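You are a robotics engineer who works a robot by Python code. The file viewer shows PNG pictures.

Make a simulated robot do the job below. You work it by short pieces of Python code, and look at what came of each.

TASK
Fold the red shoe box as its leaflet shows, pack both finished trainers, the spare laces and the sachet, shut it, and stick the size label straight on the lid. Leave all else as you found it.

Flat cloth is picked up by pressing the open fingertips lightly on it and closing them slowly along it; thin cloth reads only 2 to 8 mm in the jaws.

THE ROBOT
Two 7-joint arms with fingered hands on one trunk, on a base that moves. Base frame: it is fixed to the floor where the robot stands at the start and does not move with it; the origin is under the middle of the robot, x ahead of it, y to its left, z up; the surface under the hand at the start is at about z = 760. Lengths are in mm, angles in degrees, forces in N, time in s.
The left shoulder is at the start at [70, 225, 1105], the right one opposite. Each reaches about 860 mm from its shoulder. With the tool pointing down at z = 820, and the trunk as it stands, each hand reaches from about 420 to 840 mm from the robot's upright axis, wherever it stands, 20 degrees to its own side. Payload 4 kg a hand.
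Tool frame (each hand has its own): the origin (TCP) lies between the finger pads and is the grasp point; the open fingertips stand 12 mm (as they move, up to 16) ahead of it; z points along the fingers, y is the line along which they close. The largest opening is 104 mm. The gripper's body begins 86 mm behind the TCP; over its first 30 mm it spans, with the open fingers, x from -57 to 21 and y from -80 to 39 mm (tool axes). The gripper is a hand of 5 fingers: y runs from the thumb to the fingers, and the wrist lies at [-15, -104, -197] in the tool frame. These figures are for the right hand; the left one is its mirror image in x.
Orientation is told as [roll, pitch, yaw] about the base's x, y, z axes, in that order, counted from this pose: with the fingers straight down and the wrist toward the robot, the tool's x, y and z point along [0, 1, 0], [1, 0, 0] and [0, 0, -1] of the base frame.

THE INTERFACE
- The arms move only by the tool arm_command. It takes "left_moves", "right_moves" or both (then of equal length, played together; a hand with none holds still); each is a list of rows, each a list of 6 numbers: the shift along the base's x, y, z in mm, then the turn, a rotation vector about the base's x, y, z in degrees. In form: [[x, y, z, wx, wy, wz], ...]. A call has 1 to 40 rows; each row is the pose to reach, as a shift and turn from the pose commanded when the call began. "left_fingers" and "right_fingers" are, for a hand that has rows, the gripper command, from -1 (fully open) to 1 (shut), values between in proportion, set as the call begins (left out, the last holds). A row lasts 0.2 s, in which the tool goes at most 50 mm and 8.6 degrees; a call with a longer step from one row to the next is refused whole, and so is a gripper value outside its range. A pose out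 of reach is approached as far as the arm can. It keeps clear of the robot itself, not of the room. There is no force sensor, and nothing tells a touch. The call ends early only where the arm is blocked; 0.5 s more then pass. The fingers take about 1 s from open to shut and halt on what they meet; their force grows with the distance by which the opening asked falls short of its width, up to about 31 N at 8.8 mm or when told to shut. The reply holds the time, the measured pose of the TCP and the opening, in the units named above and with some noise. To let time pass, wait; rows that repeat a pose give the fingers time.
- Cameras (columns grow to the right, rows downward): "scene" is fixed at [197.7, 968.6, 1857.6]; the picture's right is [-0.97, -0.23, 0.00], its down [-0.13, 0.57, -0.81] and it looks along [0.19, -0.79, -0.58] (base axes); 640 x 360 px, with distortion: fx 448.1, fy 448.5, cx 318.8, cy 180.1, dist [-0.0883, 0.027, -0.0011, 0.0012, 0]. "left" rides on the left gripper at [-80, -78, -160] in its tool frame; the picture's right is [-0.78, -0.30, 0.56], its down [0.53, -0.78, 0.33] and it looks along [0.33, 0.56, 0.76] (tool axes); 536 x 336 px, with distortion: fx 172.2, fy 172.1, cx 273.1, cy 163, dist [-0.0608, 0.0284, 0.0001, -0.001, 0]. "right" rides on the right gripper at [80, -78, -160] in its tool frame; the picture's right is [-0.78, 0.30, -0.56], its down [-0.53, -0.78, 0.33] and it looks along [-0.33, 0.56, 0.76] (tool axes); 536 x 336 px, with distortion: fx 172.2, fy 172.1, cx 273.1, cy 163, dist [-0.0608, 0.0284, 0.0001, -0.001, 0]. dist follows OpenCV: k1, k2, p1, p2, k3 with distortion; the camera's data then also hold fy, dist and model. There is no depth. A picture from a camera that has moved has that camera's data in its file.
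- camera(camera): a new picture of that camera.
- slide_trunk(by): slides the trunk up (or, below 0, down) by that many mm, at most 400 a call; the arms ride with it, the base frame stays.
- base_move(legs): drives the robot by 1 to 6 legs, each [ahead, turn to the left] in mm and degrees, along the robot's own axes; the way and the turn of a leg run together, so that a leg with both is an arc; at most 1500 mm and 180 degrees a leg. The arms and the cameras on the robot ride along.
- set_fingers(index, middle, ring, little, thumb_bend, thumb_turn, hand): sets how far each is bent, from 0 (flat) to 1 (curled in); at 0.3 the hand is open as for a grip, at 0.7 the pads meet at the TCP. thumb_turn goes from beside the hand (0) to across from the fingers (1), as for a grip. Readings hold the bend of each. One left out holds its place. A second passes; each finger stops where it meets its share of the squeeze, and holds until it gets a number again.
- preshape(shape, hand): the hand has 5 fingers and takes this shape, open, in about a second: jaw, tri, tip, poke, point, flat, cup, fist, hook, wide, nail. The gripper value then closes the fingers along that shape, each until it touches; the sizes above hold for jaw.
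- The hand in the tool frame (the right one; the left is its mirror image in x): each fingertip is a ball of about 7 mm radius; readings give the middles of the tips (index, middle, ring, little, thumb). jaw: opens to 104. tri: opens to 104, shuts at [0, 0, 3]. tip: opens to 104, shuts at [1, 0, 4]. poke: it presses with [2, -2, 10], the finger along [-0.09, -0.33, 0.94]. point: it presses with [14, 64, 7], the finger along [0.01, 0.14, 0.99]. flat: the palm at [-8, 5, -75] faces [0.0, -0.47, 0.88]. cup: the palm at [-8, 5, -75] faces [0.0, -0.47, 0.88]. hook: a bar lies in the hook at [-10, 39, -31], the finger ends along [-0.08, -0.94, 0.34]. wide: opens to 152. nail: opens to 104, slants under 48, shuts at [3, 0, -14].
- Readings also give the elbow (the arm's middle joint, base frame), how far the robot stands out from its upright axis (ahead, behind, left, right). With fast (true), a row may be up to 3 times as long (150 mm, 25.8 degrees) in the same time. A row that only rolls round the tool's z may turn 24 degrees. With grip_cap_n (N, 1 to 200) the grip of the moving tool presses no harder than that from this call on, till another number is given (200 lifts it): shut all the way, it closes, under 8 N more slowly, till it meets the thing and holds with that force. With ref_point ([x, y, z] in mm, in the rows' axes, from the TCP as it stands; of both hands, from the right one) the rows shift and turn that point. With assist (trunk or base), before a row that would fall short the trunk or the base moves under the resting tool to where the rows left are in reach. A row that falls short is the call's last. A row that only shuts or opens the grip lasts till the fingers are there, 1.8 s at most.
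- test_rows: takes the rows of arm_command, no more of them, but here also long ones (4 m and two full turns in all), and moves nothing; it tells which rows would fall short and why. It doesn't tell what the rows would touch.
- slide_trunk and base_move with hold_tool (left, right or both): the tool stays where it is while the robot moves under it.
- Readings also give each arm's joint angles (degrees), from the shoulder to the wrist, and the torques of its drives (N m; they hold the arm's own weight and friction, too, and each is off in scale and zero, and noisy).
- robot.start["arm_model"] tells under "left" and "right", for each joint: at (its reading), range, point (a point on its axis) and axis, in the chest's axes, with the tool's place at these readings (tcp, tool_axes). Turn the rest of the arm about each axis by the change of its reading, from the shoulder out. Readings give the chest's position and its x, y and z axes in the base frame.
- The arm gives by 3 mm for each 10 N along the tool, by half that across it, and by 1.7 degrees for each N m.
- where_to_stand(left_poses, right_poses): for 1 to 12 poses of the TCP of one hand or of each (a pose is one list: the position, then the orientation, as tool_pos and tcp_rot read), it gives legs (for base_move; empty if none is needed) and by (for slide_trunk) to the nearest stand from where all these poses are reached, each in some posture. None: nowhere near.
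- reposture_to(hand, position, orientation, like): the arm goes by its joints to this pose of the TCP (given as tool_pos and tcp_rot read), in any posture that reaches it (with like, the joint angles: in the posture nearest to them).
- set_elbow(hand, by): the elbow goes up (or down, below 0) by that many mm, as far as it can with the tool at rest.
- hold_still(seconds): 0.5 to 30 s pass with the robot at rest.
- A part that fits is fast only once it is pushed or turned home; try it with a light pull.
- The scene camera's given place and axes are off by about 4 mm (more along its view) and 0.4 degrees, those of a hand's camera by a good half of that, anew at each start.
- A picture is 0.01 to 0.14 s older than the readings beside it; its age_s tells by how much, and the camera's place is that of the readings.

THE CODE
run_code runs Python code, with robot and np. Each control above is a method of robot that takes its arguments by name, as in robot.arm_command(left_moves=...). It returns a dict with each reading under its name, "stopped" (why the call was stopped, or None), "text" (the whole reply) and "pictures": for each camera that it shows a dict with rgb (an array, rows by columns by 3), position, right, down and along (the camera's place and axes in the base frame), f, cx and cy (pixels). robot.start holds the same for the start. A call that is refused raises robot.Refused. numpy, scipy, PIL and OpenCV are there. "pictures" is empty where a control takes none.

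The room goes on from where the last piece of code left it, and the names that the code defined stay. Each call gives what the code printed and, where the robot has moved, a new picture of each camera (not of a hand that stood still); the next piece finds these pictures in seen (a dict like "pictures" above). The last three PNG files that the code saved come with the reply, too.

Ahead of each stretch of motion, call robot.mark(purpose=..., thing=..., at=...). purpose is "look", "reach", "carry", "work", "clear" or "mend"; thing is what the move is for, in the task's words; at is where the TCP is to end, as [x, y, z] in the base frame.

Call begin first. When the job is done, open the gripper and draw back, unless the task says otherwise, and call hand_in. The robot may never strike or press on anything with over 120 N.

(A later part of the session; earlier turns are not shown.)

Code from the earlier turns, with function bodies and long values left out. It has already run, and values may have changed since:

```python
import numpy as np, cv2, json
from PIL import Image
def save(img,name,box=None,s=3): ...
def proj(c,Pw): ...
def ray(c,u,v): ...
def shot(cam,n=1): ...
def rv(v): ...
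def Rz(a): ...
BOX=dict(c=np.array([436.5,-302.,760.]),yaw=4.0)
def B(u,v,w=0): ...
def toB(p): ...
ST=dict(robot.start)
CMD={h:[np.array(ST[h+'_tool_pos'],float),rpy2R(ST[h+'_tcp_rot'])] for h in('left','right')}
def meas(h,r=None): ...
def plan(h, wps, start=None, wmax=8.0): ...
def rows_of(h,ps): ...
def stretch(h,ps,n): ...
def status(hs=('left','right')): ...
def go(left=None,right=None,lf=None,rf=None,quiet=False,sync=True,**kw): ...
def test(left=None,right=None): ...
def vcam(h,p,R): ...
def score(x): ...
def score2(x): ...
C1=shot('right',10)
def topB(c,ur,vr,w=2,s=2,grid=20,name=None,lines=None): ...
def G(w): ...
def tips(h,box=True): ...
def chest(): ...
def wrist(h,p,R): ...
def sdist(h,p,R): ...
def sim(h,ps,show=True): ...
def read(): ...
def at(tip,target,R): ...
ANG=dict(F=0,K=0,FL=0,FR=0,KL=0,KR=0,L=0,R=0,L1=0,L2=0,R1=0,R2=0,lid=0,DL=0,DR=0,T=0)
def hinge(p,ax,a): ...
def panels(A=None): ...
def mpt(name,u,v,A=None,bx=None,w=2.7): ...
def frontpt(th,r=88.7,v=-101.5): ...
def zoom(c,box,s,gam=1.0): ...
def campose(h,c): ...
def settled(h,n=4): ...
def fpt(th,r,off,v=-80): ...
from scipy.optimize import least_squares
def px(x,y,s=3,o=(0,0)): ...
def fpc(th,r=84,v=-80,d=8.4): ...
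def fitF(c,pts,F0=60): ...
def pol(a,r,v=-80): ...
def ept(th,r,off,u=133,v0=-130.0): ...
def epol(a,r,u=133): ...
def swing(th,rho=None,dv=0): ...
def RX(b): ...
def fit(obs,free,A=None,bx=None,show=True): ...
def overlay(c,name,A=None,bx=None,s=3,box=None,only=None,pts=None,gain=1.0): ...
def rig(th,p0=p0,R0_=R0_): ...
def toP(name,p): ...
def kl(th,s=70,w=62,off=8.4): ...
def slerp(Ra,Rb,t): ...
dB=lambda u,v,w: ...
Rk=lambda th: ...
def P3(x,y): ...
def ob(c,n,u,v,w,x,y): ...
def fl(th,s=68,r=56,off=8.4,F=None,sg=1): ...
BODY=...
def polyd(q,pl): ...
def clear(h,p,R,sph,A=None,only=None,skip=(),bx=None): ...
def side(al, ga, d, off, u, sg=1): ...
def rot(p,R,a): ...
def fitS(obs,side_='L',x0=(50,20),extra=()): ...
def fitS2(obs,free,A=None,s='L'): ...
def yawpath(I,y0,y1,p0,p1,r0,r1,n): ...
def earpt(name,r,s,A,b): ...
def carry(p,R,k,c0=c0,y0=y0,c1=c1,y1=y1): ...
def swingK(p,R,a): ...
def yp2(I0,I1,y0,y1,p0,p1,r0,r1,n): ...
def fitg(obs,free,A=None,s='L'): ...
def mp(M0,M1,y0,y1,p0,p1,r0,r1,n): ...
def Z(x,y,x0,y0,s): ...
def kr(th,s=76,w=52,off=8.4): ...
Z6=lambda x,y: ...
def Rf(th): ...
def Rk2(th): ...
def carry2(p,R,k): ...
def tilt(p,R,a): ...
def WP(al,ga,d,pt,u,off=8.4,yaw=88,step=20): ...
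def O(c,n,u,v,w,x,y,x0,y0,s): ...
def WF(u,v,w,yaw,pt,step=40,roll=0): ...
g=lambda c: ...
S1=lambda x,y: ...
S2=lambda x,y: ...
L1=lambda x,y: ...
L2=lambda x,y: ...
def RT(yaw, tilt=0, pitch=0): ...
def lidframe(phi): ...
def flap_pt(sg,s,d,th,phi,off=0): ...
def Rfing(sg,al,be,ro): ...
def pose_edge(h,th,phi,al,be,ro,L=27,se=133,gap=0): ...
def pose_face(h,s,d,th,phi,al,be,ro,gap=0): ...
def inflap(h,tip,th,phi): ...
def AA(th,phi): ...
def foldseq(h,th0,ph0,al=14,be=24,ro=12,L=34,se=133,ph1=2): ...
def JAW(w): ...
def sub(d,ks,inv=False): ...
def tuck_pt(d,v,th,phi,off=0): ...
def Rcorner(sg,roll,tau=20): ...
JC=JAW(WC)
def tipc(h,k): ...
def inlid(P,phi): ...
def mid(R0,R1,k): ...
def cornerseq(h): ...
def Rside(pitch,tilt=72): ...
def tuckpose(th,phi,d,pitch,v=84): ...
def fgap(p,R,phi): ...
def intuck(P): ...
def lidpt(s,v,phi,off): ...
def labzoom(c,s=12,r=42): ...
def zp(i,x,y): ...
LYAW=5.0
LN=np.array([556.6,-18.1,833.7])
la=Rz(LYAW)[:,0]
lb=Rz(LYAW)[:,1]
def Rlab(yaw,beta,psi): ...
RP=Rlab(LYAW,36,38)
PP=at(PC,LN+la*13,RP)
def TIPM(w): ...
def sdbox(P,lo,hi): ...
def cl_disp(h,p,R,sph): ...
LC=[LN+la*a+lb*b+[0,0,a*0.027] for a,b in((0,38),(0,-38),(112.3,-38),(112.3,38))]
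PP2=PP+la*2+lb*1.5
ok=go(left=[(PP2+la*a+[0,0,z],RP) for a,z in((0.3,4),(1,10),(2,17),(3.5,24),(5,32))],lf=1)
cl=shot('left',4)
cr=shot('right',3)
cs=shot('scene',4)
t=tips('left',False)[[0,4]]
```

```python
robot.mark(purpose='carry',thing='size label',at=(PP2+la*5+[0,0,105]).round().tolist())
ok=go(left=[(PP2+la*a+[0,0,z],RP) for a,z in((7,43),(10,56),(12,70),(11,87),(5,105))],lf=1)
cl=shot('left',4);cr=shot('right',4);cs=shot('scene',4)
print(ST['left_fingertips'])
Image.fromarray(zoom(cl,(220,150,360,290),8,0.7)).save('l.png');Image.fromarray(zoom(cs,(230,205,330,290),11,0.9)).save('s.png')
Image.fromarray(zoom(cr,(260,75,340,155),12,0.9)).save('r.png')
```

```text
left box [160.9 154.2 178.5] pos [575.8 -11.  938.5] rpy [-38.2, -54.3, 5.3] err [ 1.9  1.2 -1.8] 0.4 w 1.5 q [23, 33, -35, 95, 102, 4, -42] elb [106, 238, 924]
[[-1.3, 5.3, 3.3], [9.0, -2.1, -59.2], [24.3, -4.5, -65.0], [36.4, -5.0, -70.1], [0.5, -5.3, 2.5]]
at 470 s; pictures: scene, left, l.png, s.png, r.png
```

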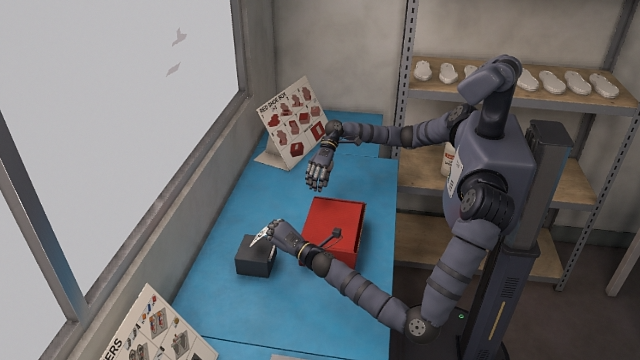

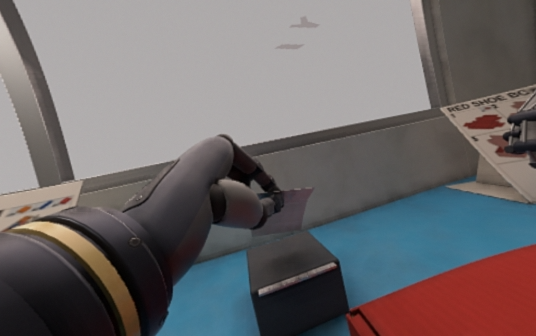

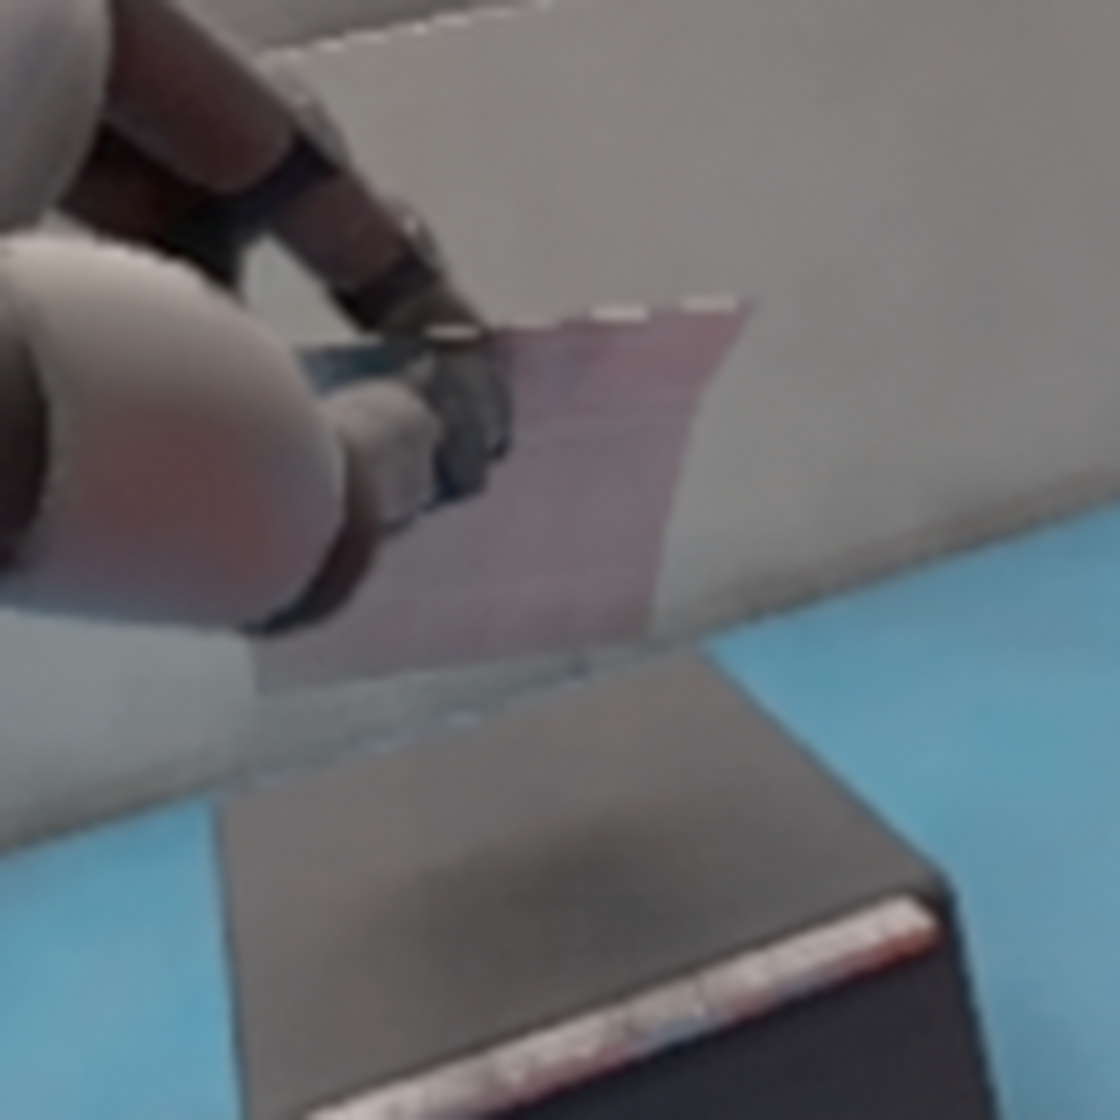

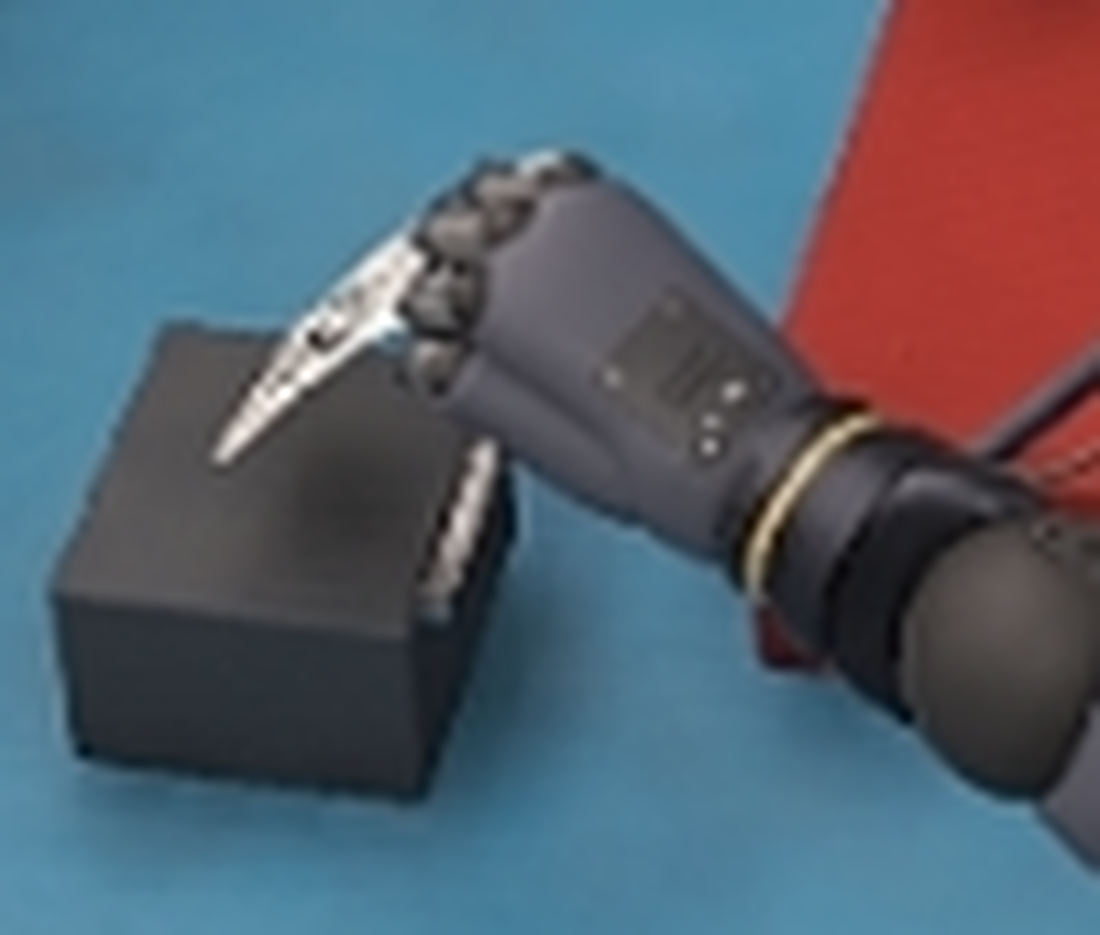

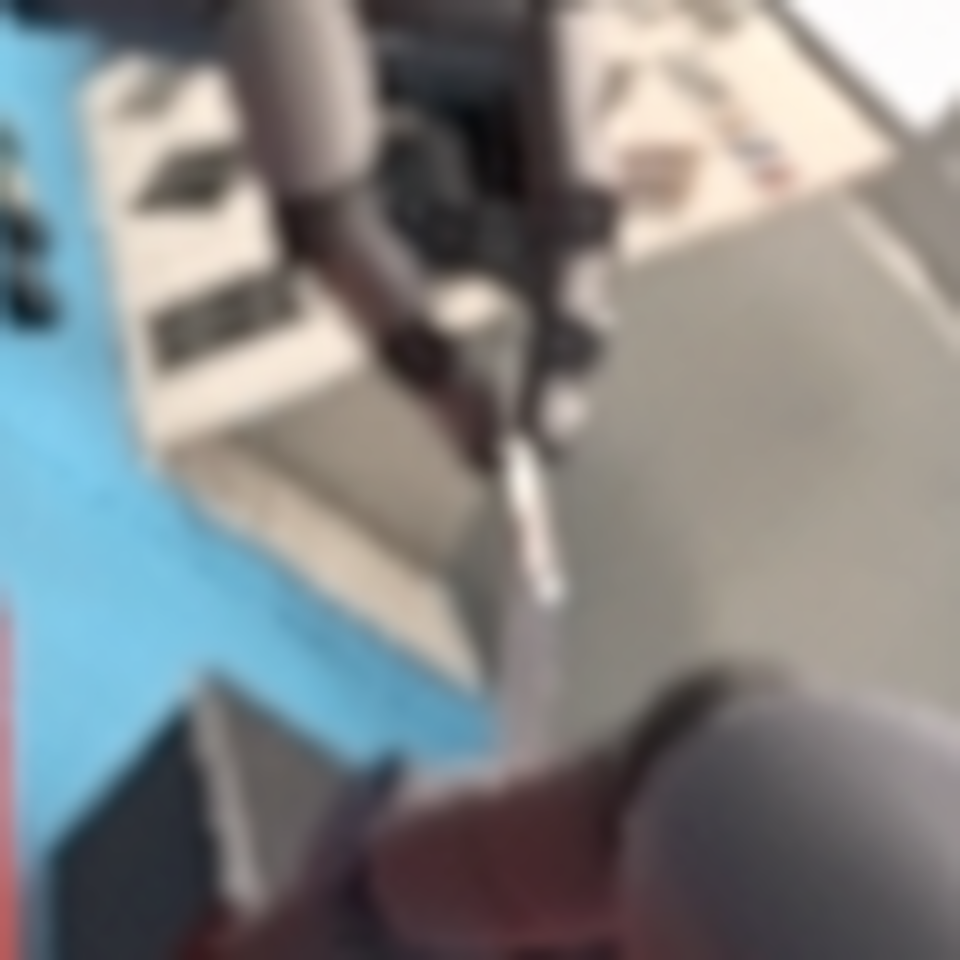

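```python
LL,LW,NS=112.5,76.,4
def labpts(x,R,p,q):
    # x: rotvec(3) rel. to nominal, pinch position along/across (2), bends (NS-1); q: list of (a,b)
    Rl=R@RP.T@Rz(LYAW)@rv([0,36,0])@rv(x[:3]);o=p+R@np.array([-0.4,0,2.9]);out=[];sl=LL/NS
    for a,b in q:
        P=np.array([-x[3],b-x[4],0.]);an=0;rest=a
        for i in range(NS):
            l=min(rest,sl) if i<NS-1 else rest;P=P+l*np.array([np.cos(np.radians(an)),0,-np.sin(np.radians(an))]);rest-=l
            if i<NS-1: an+=x[5+i]
        out.append(o+Rl@P)
    return np.array(out)
def fitlab(obs,R,p,x0=None):
    def f(x):
        o=[]
        for c,a,b,px,py in obs:
            if np.ndim(a)==0 and np.ndim(b)==0: o+=list(proj(c,labpts(x,R,p,[(a,b)])[0])-[px,py])
            else:
                q=list(zip(np.linspace(*np.broadcast_to(a,2),41),np.linspace(*np.broadcast_to(b,2),41)));uv=proj(c,labpts(x,R,p,q))
                d=uv[1:]-uv[:-1];t=np.clip(((np.array([px,py])-uv[:-1])*d).sum(1)/(d*d).sum(1),0,1);e=np.array([px,py])-uv[:-1]-t[:,None]*d;i=np.argmin((e*e).sum(1));o.append((d[i,0]*e[i,1]-d[i,1]*e[i,0])/np.linalg.norm(d[i]))
        return np.r_[o,(x[3]-14)/4,x[4]/6,(x[5:]-[8,3,1])/8]
    s=least_squares(f,x0 if x0 is not None else np.r_[0,0,0,14,0,8,3,1.]);print('x',s.x.round(1),'res',s.fun.round(1));return s.x
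def drawlab(c,x,R,p,box,s,name,gam=0.8,pts=()):
    im=np.ascontiguousarray(zoom(c,box,s,gam));sl=LL/NS
    ls=[[(i*sl,b) for i in range(NS+1)] for b in(-LW/2,LW/2)]+[[(a,-LW/2),(a,LW/2)] for a in(0,LL)]
    for l in ls:
        uv=(proj(c,labpts(x,R,p,l))-box[:2]+.5)*s-.5;cv2.polylines(im,[(uv*8).astype(np.int32)],False,(0,255,0),1,cv2.LINE_AA,3)
    for P in pts:
        cv2.circle(im,tuple(((proj(c,P)-box[:2]+.5)*s-.5).astype(int)),5,(0,0,255),1)
    if name: Image.fromarray(im).save(name)
    return im
zl=lambda x,y:Z(x,y,220,150,8);zs=lambda x,y:Z(x,y,230,205,11);zr=lambda x,y:Z(x,y,260,75,12)
p,R=meas('left')
obs=[(cl,0,-38)+zl(757,298),(cl,0,(-38,38))+zl(305,350),(cl,LL,-38)+zl(648,637),(cl,LL,38)+zl(260,696),(cl,(0,LL),-38)+zl(697,405),(cl,(0,LL),-38)+zl(668,520),(cl,(0,LL),38)+zl(249,640),
(cs,LL,38)+zs(212,466),(cs,(0,LL),38)+zs(330,370),(cs,(0,LL),-38)+zs(350,280)]
XL=fitlab(obs,R,p)
C4=labpts(XL,R,p,[(0,38),(0,-38),(LL,-38),(LL,38)]);print(C4.round(1))
drawlab(cl,XL,R,p,(220,150,360,290),8,'l.png');drawlab(cs,XL,R,p,(230,205,330,290),11,'s.png');drawlab(cr,XL,R,p,(260,75,340,155),12,'r.png');
```

```text
x [ 8.7 -4.3 -0.4 14.5  1.1 13.3  4.9  1.4] res [-0.2 -0.3 -0.  -0.2  0.1 -0.2 -0.1  0.2  0.3  0.1 -0.1  0.5 -0.5 -0.3
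  0.1  0.2  0.7  0.2  0.1]
[[565.3  22.7 949.3]
 [565.3 -52.7 940.2]
 [644.9 -43.3 862.7]
 [644.9  32.1 871.8]]
at 470 s; pictures: l.png, s.png, r.png
```

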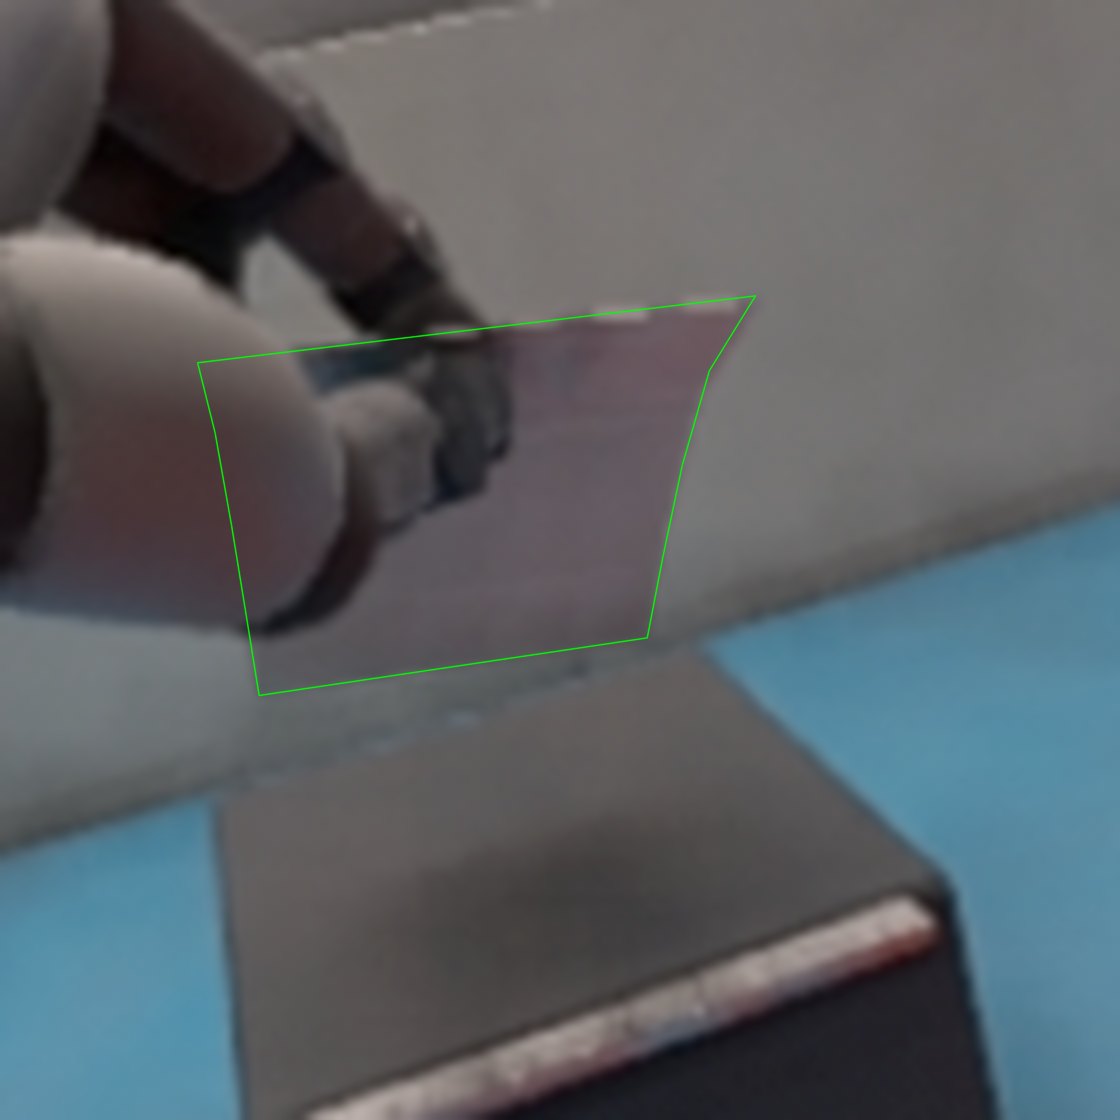

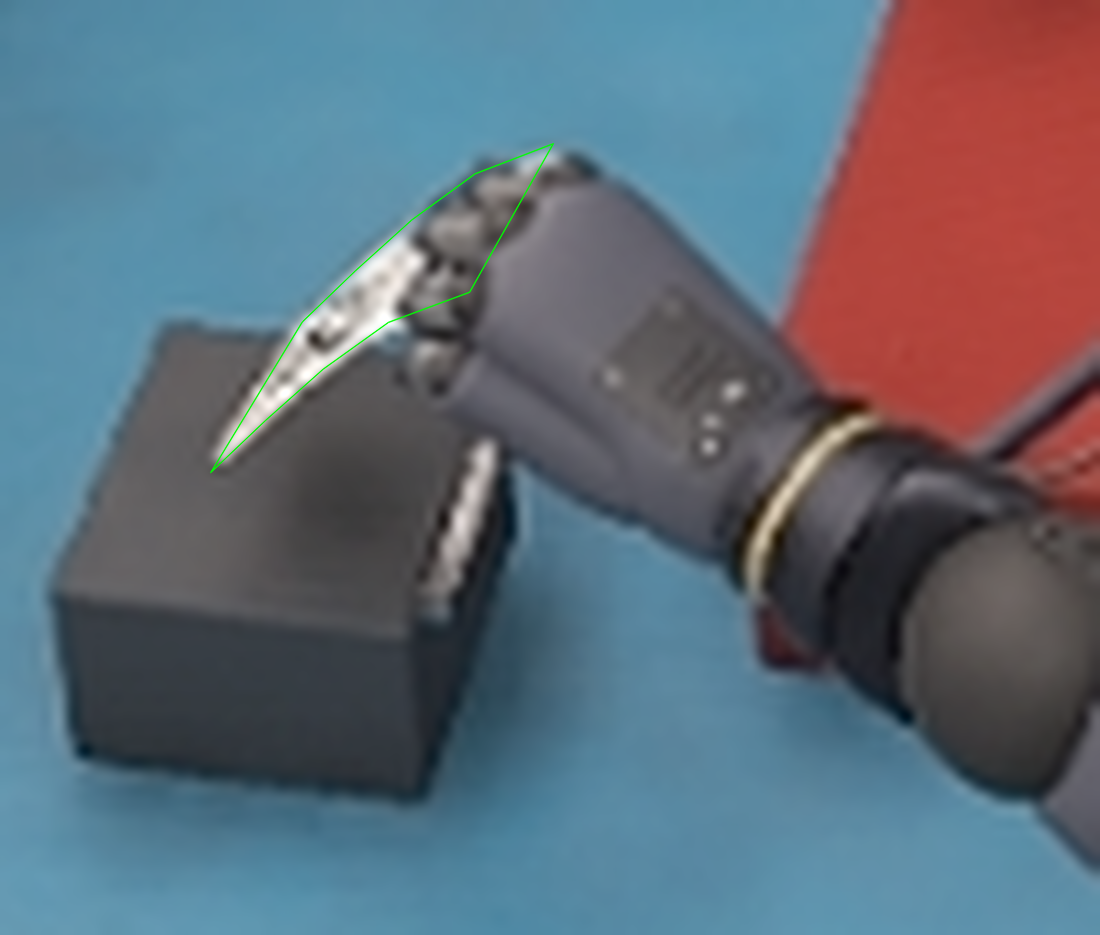

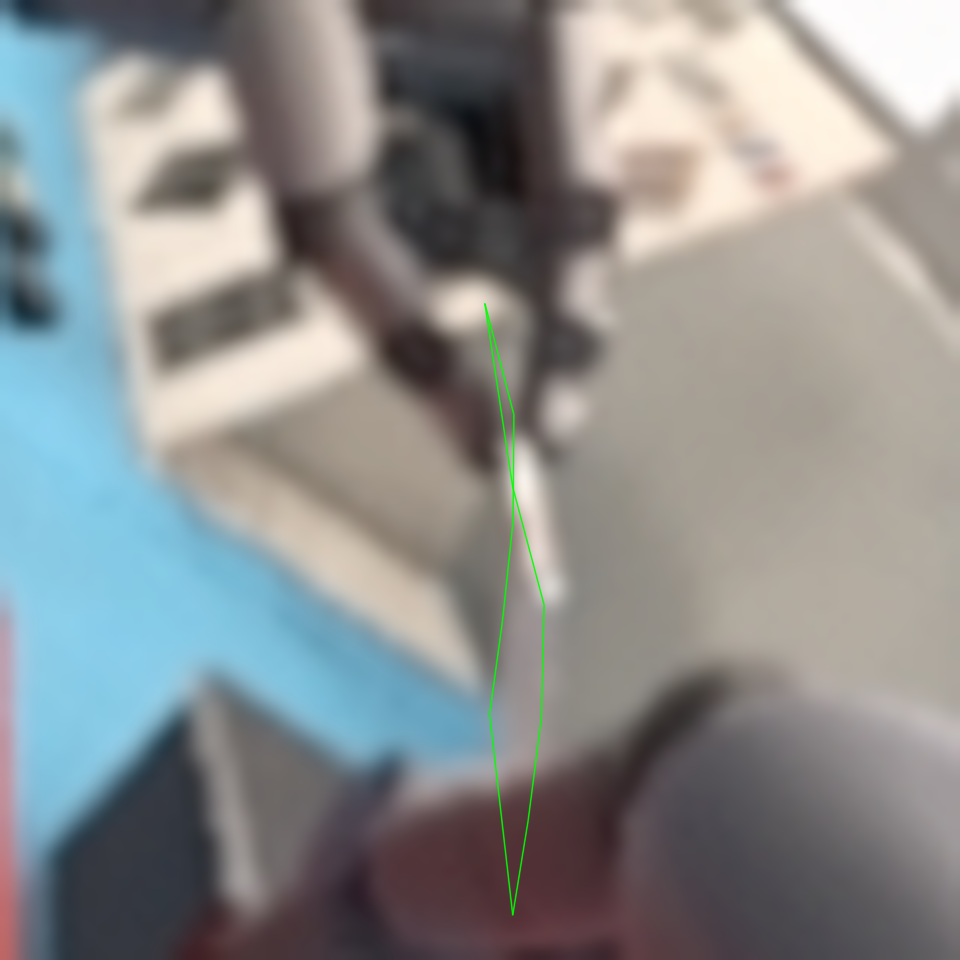

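```python
save(g(cr)['rgb'],'r.png',(60,60,290,270),6)
Image.fromarray(zoom(cs,(285,185,380,280),11,0.7)).save('s.png')
cands=[]
def scan(n,v,d=0):
    if isinstance(v,dict) and 'rgb' in v and 'position' in v: cands.append((n,v))
    elif isinstance(v,dict) and d<2:
        for k,w in v.items(): scan(n+'.'+str(k),w,d+1)
    elif isinstance(v,(list,tuple)) and d<2 and len(v)<60:
        for i,w in enumerate(v): scan(n+'.%d'%i,w,d+1)
for n,v in list(globals().items()):
    if not n.startswith('_'): scan(n,v)
Lc=np.array([620,-850,830.]);o=[]
for n,c in cands:
    uv=proj(c,Lc);H,W_=c['rgb'].shape[:2]
    if np.isfinite(uv).all() and 0<uv[0]<W_ and 0<uv[1]<H: o.append((round(float(np.linalg.norm(c['position']-Lc)/c['f']),2),n,uv.round().tolist()))
print(sorted(o)[:12])
```

```text
[(2.22, 'C1', [170.0, 230.0]), (4.27, 'L3', [191.0, 29.0]), (4.63, 'P.right', [369.0, 228.0]), (4.63, 'P0.right', [369.0, 228.0]), (4.63, 'ST.pictures.right', [369.0, 228.0]), (4.76, 'P.scene', [320.0, 127.0]), (4.76, 'P0.scene', [320.0, 127.0]), (4.76, 'S', [320.0, 127.0]), (4.76, 'ST.pictures.scene', [320.0, 127.0]), (4.76, 'T0.cs', [320.0, 127.0]), (4.76, 'ZI.3.0', [320.0, 127.0]), (4.76, 'c', [320.0, 127.0])]
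at 470 s; pictures: r.png, s.png
```

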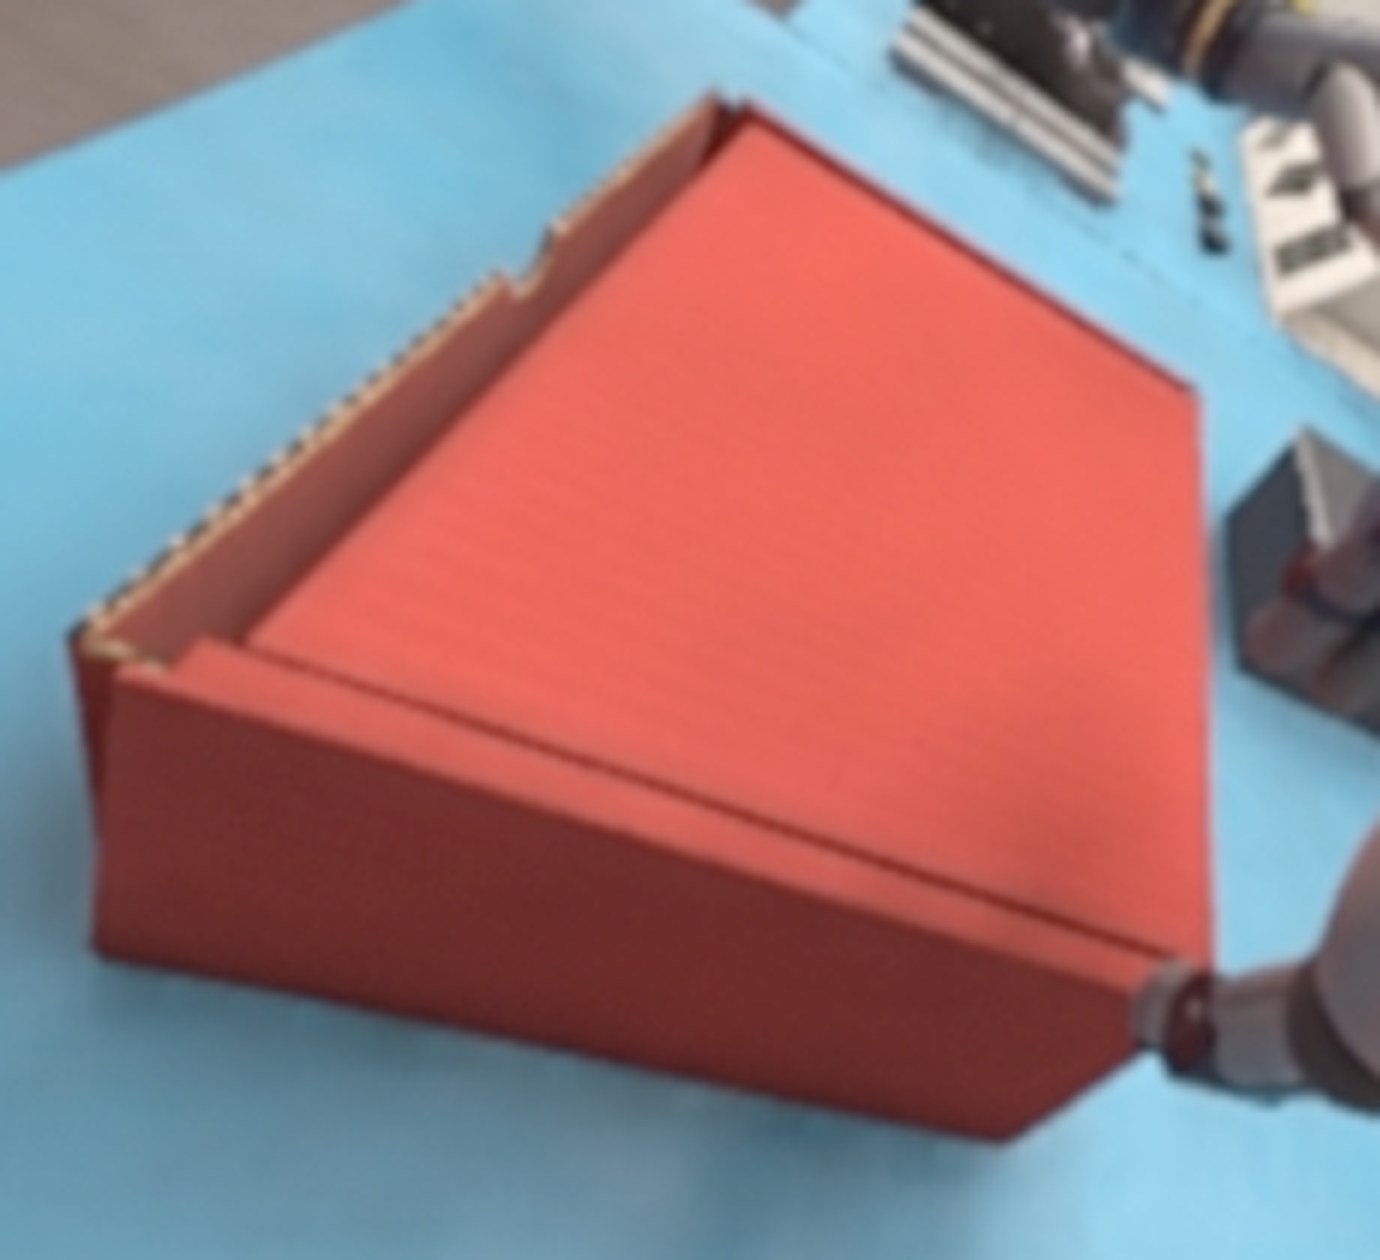

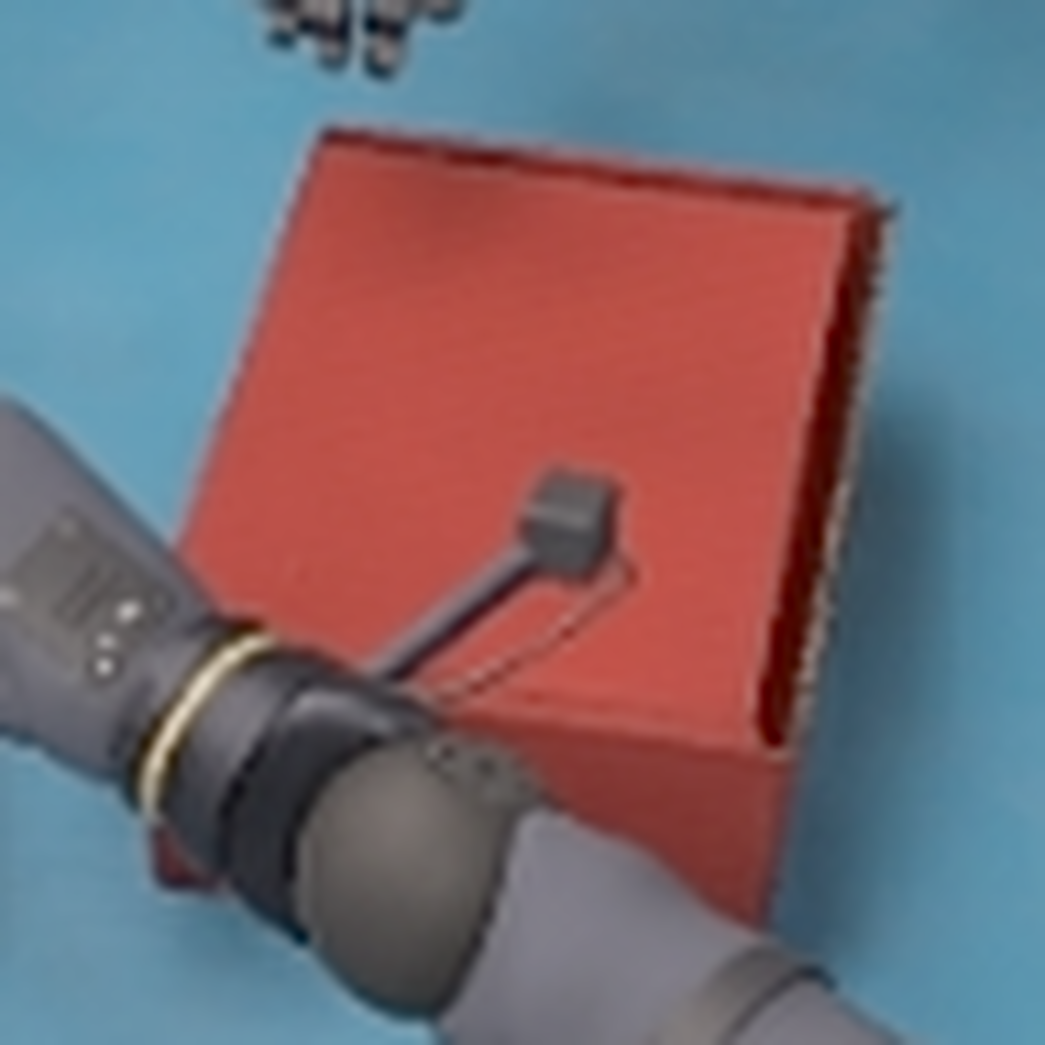

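```python
zr2=lambda x,y:(x,y,60,60,6);zs2=lambda x,y:(x,y,285,185,11)
obs=[O(cr,'lid',362,122,0,*zr2(752,123)),O(cr,'lid',(363,-120,363,120),None,0,*zr2(262,632)),O(cr,'lid',(363,-120,363,120),None,0,*zr2(520,362)),O(cr,'lid',182,123,0,*zr2(1198,400)),O(cr,'lid',(182,-120,182,120),None,0,*zr2(1212,930)),
O(cr,'base',-95,-134.4,0,*zr2(95,953)),O(cr,'base',95,-134.4,0,*zr2(1008,1143)),O(cr,'F',-183,-130.5,0,*zr2(68,634)),O(cr,'F',-183,130.5,0,*zr2(717,88)),
O(cs,'lid',182,-123,0,*zs2(318,148)),O(cs,'lid',363,-123,0,*zs2(850,213)),O(cs,'lid',363,123,0,*zs2(757,705)),O(cs,'F',-183,-130.5,1.4,*zs2(895,207)),O(cs,'base',95,134.4,0,*zs2(160,884))]
A1,b1=fit(obs,['u','v','yaw','F','K','lid'])
A2,b2=fit(obs[:9],['u','v','yaw','F','K','lid'])
A3,b3=fit(obs[9:],['u','v','yaw','F'],A=A2)
save(C1['rgb'],'l.png',None,3)
```

```text
{'u': -3.9, 'v': -0.7, 'yaw': 0.1, 'F': 84.4, 'K': 89.4, 'lid': 91.4} c [ 418.3 -173.3  760. ] yaw 2.7 res [-0.   0.5  0.5  0.2  0.2 -0.1 -0.3 -0.7  0.3  0.9  0.2  0.6 -1.1 -1.
 -0.4 -0.7 -1.7  0.1 -1.5  0.3  1.2  0.1 -1.9 -1.3 -0.1]
{'u': -3.5, 'v': -1.0, 'yaw': -0.0, 'F': 84.3, 'K': 89.5, 'lid': 91.1} c [ 418.7 -173.6  760. ] yaw 2.6 res [ 0.2  0.4  0.5  0.2  0.3  0.  -0.3 -0.5  0.5  1.1  0.5  0.5 -0.9 -0.8
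 -0.3]
{'u': -5.4, 'v': 2.4, 'yaw': 0.0, 'F': 84.9} c [ 416.7 -170.3  760. ] yaw 2.7 res [-0.4 -1.2  0.6 -1.   0.7  1.9  0.2 -1.3 -1.1  0.6]
at 470 s; pictures: l.png
```

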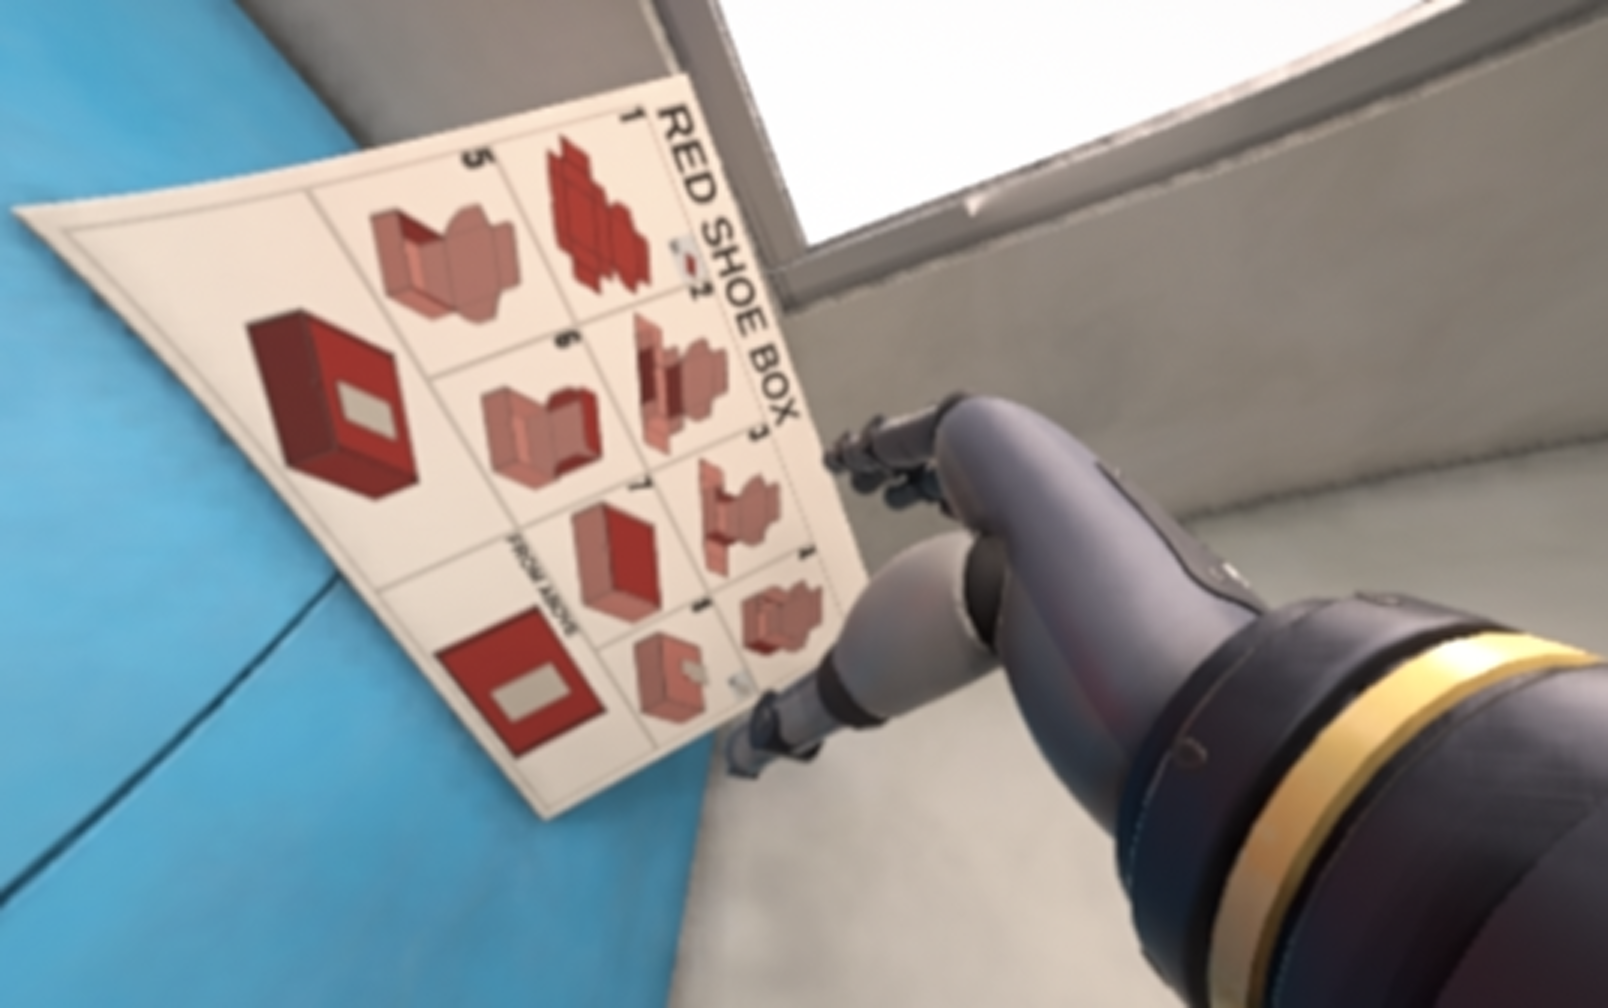

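```python
BOX.update(b1);ANG.update(A1);PH=ANG['lid']+ANG['K']-90
def nrm(c,x,y):
    d=ray(c,*P3(x,y));return np.array([d@c['right'],d@c['down']])/(d@c['along'])
src=np.array([nrm(C1,*q) for q in[(537,605),(606,711),(520,758),(435,653)]],np.float32)  # back-left, back-right, front-right, front-left
dst=np.array([(-134.5,95),(134.5,95),(134.5,-95),(-134.5,-95)],np.float32)
H=cv2.getPerspectiveTransform(src,dst)
q=cv2.perspectiveTransform(np.array([[nrm(C1,*q) for q in[(551,662),(572,691),(514,722),(491,692)]]],np.float32),H)[0];print(q.round(1),q.mean(0))
xs,ys=np.meshgrid(np.arange(-170,170,1/3),np.arange(125,-125,-1/3))
n=cv2.perspectiveTransform(np.stack([xs,ys],-1).astype(np.float32),np.linalg.inv(H))
Pw=C1['position']+300*(n[...,:1]*np.array(C1['right'])+n[...,1:]*np.array(C1['down'])+np.array(C1['along']))
uv=proj(C1,Pw).astype(np.float32);im=cv2.remap(C1['rgb'],uv[...,0],uv[...,1],cv2.INTER_CUBIC);im=np.ascontiguousarray(im)
cv2.line(im,(510,0),(510,750),(0,255,0),1);cv2.line(im,(0,375),(1020,375),(0,255,0),1)
Image.fromarray(im).save('l.png')
print(lidpt(0,0,PH,1.4),lidpt(179,0,PH,1.4),PH)
```

```text
[[-20.6  58.9]
 [ 55.9  61. ]
 [ 56.9 -62. ]
 [-21.1 -61.4]] [17.79521    -0.87436485]
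[92.99781817  0.         93.79419537] [-85.98607126   0.          91.3926705 ] 90.76872272261616
at 470 s; pictures: l.png
```

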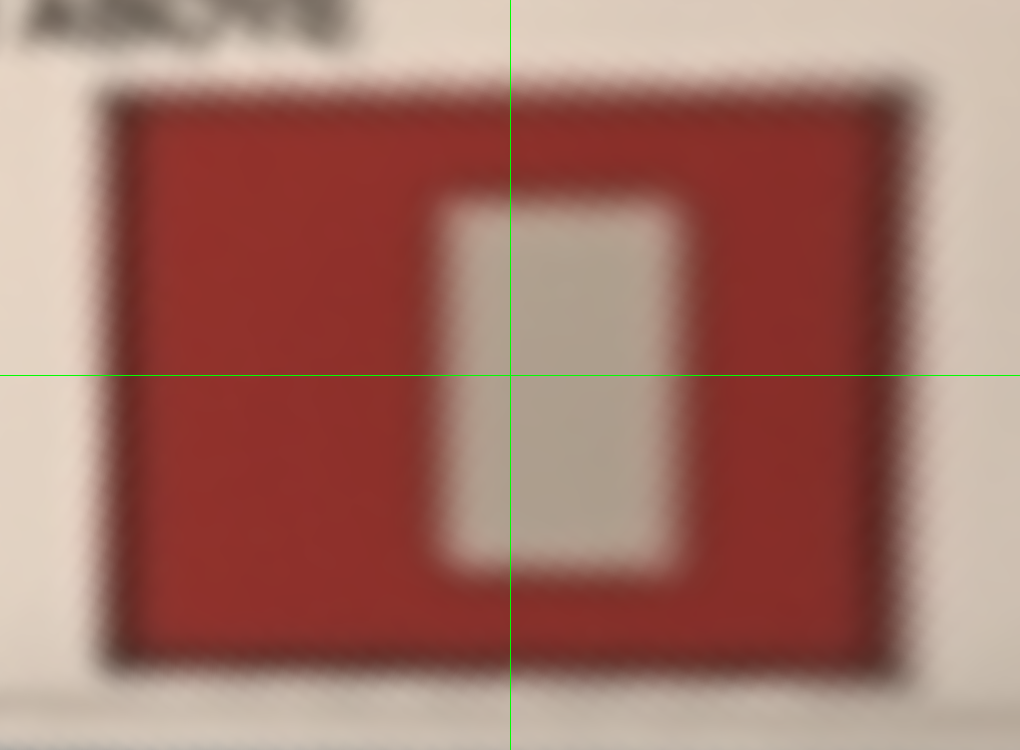

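```python
PIN=np.array([-0.4,0,2.9]);UF=57.3;VC=-18.5
def Rlay(gam,x=None,dyaw=0):
    x=XL if x is None else x
    Rrel=RP.T@Rz(LYAW)@rv([0,36,0])@rv(x[:3]);return Rz(BOX['yaw']+dyaw)@rv([0,gam,0])@Rrel.T
def lidw(u): return 93.8+(u-93)*2.4/179
def laypose(u,h,gam,x=None):
    x=XL if x is None else x;R=Rlay(gam,x);return at(PIN,B(u,VC+x[4],lidw(u)+h),R),R
for gam in(28,32,36):
    p,R=laypose(-36,24,gam);print(gam,clear('left',p,R,TIPM(0)),clear('left',p,R,TIPM(14)),clear('left',p,R,{'wr':BODY['wr'],'h3':BODY['h3']}),wrist('left',p,R).round(),round(sdist('left',p,R)))
GAM=33
pH,RH=laypose(-10,71+14,GAM);print(toB(labpts(XL,RH,pH,[(0,38),(0,-38),(LL,-38),(LL,38)])).round(1))
p0,R0=CMD['left']
W=[(p0+[-45,-25,14],mid(R0,RH,.3),32),(pH+[18,28,14],RH,42),(pH,RH,20)]
al=plan('left',W);print(len(al),[round(sdist('left',p,R)) for p,R in al],[round(labpts(XL,R,p,[(LL,-38),(LL,38)])[:,2].min()) for p,R in al])
def spheres(h,p,R,sph): return [(p+R@np.array([x if h=='right' else -x,y,z]),r,k) for k,(x,y,z,r) in sph.items()]
def h2h(pl,Rl,sl,pr,Rr,sr): return min((round(float(np.linalg.norm(a-b)-ra-rb)),ka,kb) for a,ra,ka in spheres('left',pl,Rl,sl) for b,rb,kb in spheres('right',pr,Rr,sr))
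def lab2h(p,R,pr,Rr,sr):
    L_=labpts(XL,R,p,[(a,b) for a in np.linspace(0,LL,9) for b in(-38,0,38)]);return min(round(float(np.linalg.norm(L_-b,axis=1).min()-rb)) for b,rb,kb in spheres('right',pr,Rr,sr))
print([h2h(p,R,TIPM(0),*CMD['right'],JC)[0] for p,R in al],[lab2h(p,R,*CMD['right'],JC) for p,R in al])
test(left=al+[laypose(-26,52,GAM),laypose(-36,24,GAM)]);sim('left',al+[laypose(-26,52,GAM),laypose(-36,24,GAM)]);
```

```text
28 (2, 'tm', 'F') (-2, 'tm', 'F') (32, 'h3', 'F') [186. -84. 851.] 410
32 (5, 'tm', 'F') (3, 'tm', 'F') (35, 'h3', 'F') [185. -84. 864.] 398
36 (10, 'tm', 'F') (6, 'tt', 'lid') (39, 'h3', 'F') [185. -84. 878.] 387
[[-22.2  19.5 185.3]
 [-22.2 -56.5 185.3]
 [ 55.6 -56.5 105.4]
 [ 55.6  19.5 105.4]]
8 [437, 414, 393, 376, 363, 355, 359, 363] [871, 879, 879, 879, 879, 879, 872, 865]
[227, 212, 178, 148, 122, 102, 94, 89] [195, 181, 148, 116, 84, 57, 49, 47]
every row is in reach
left fingertips at the last pose, as now bent (base frame): [[386.0, -193.0, 880.0], [342.0, -150.0, 894.0], [342.0, -134.0, 887.0], [343.0, -121.0, 883.0], [380.0, -192.0, 871.0]]
(437, 0, [27, 40, -47, 101, 113, 15, -46], [107, 271, 954])
(414, 0, [26, 42, -50, 107, 119, 21, -50], [102, 280, 960])
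(393, 0, [25, 41, -54, 112, 122, 27, -56], [99, 272, 952])
(376, 0, [24, 38, -57, 115, 122, 33, -60], [96, 259, 939])
(363, 0, [21, 35, -60, 118, 121, 38, -64], [91, 241, 923])
(355, 0, [19, 30, -62, 120, 119, 43, -67], [85, 218, 906])
(359, 0, [18, 28, -64, 119, 117, 44, -67], [81, 207, 899])
(363, 0, [16, 26, -65, 118, 114, 44, -68], [77, 195, 892])
(379, 0, [13, 26, -66, 115, 105, 44, -60], [56, 195, 887])
(395, 0, [10, 26, -67, 111, 98, 44, -54], [46, 193, 884])
(395, 0, [10, 26, -67, 111, 98, 44, -54], [46, 193, 884])
at 470 s; pictures: scene
```

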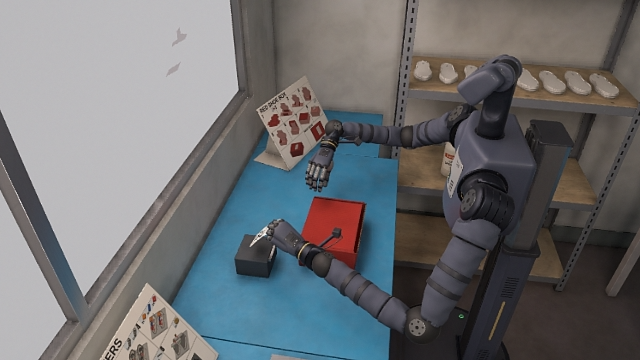

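```python
import inspect
print(al)
print(pH, RH)
status()
```

```text
[(array([551.4896761 , -24.82891014, 947.27914981]), array([[ 0.42026723,  0.58692941,  0.6920183 ],
       [ 0.82489539,  0.07061665, -0.56085727],
       [-0.37805164,  0.80655264, -0.4544775 ]])), (array([528.9896761 , -37.32891014, 954.27914981]), array([[ 0.41302053,  0.58815448,  0.69533327],
       [ 0.82101539,  0.08996588, -0.56377289],
       [-0.39414182,  0.80372909, -0.44572612]])), (array([503.05618758, -68.28144073, 953.81047906]), array([[ 0.40455938,  0.58938618,  0.69925363],
       [ 0.81604506,  0.11248086, -0.56693784],
       [-0.41279798,  0.79998249, -0.4354605 ]])), (array([477.12269907, -99.23397131, 953.34180832]), array([[ 0.39609548,  0.5904045 ,  0.70322891],
       [ 0.81059955,  0.13492038, -0.56984634],
       [-0.43131976,  0.7957506 , -0.42514027]])), (array([ 451.18921055, -130.1865019 ,  952.87313757]), array([[ 0.38763348,  0.59120888,  0.70725692],
       [ 0.80468186,  0.15727214, -0.57249679],
       [-0.449697  ,  0.79103574, -0.41477111]])), (array([ 425.25572204, -161.13903249,  952.40446682]), array([[ 0.37917802,  0.59179887,  0.71133546],
       [ 0.79829523,  0.17952387, -0.57488773],
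       [-0.46791961,  0.78584049, -0.40435871]])), (array([ 416.25572204, -175.13903249,  945.40446682]), array([[ 0.37917802,  0.59179887,  0.71133546],
       [ 0.79829523,  0.17952387, -0.57488773],
       [-0.46791961,  0.78584049, -0.40435871]])), (array([ 407.25572204, -189.13903249,  938.40446682]), array([[ 0.37917802,  0.59179887,  0.71133546],
       [ 0.79829523,  0.17952387, -0.57488773],
       [-0.46791961,  0.78584049, -0.40435871]]))]
[ 407.25572204 -189.13903249  938.40446682] [[ 0.37917802  0.59179887  0.71133546]
 [ 0.79829523  0.17952387 -0.57488773]
 [-0.46791961  0.78584049 -0.40435871]]
left box [165.  154.7 178.5] pos [575.8 -11.  938.5] rpy [-38.2, -54.3, 5.3] err [ 1.9  1.2 -1.8] 0.4 w 1.5 q [23, 33, -35, 95, 102, 4, -42] elb [106, 238, 924]
right box [  64.  -127.8  148.6] pos [ 488.3 -297.9  908.6] rpy [0.2, -22.2, 82.7] err [-1.8 -0.4 -1.4] 0.3 w 60.9 q [36, 42, -30, 90, 101, -70, -59] elb [200, -590, 987]
at 470 s; pictures: none, as the robot has not moved
```

```python
robot.mark(purpose="carry",thing="size label",at=[round(float(v),1) for v in pH])
go(left=al,lf=1)
cl=shot('left',4);cr=shot('right',4);cs=shot('scene',6)
p,R=meas('left')
print(toB(labpts(XL,R,p,[(0,-LW/2),(0,LW/2),(LL,-LW/2),(LL,LW/2)])).round(1))
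drawlab(cl,XL,R,p,(0,0,536,336),2,'a.png')
drawlab(cr,XL,R,p,(0,0,536,336),2,'b.png')
uv=proj(cs,B(0,0,100));print(uv)
x0,y0=int(uv[0])-70,int(uv[1])-55
drawlab(cs,XL,R,p,(x0,y0,x0+140,y0+100),7,'c.png')
```

```text
left box [-11.5 -13.7 178. ] pos [ 407.5 -187.5  938. ] rpy [-49.1, -52.0, 16.9] err [ 0.3  1.6 -0.4] 0.2 w 1.5 q [15, 26, -63, 118, 114, 43, -68] elb [69, 195, 891]
[[-21.8 -54.9 184.8]
 [-21.9  21.1 185. ]
 [ 56.2 -54.7 105.2]
 [ 56.1  21.3 105.3]]
[332.7983298  219.63945273]
at 472 s; pictures: scene, left, a.png, b.png, c.png
```

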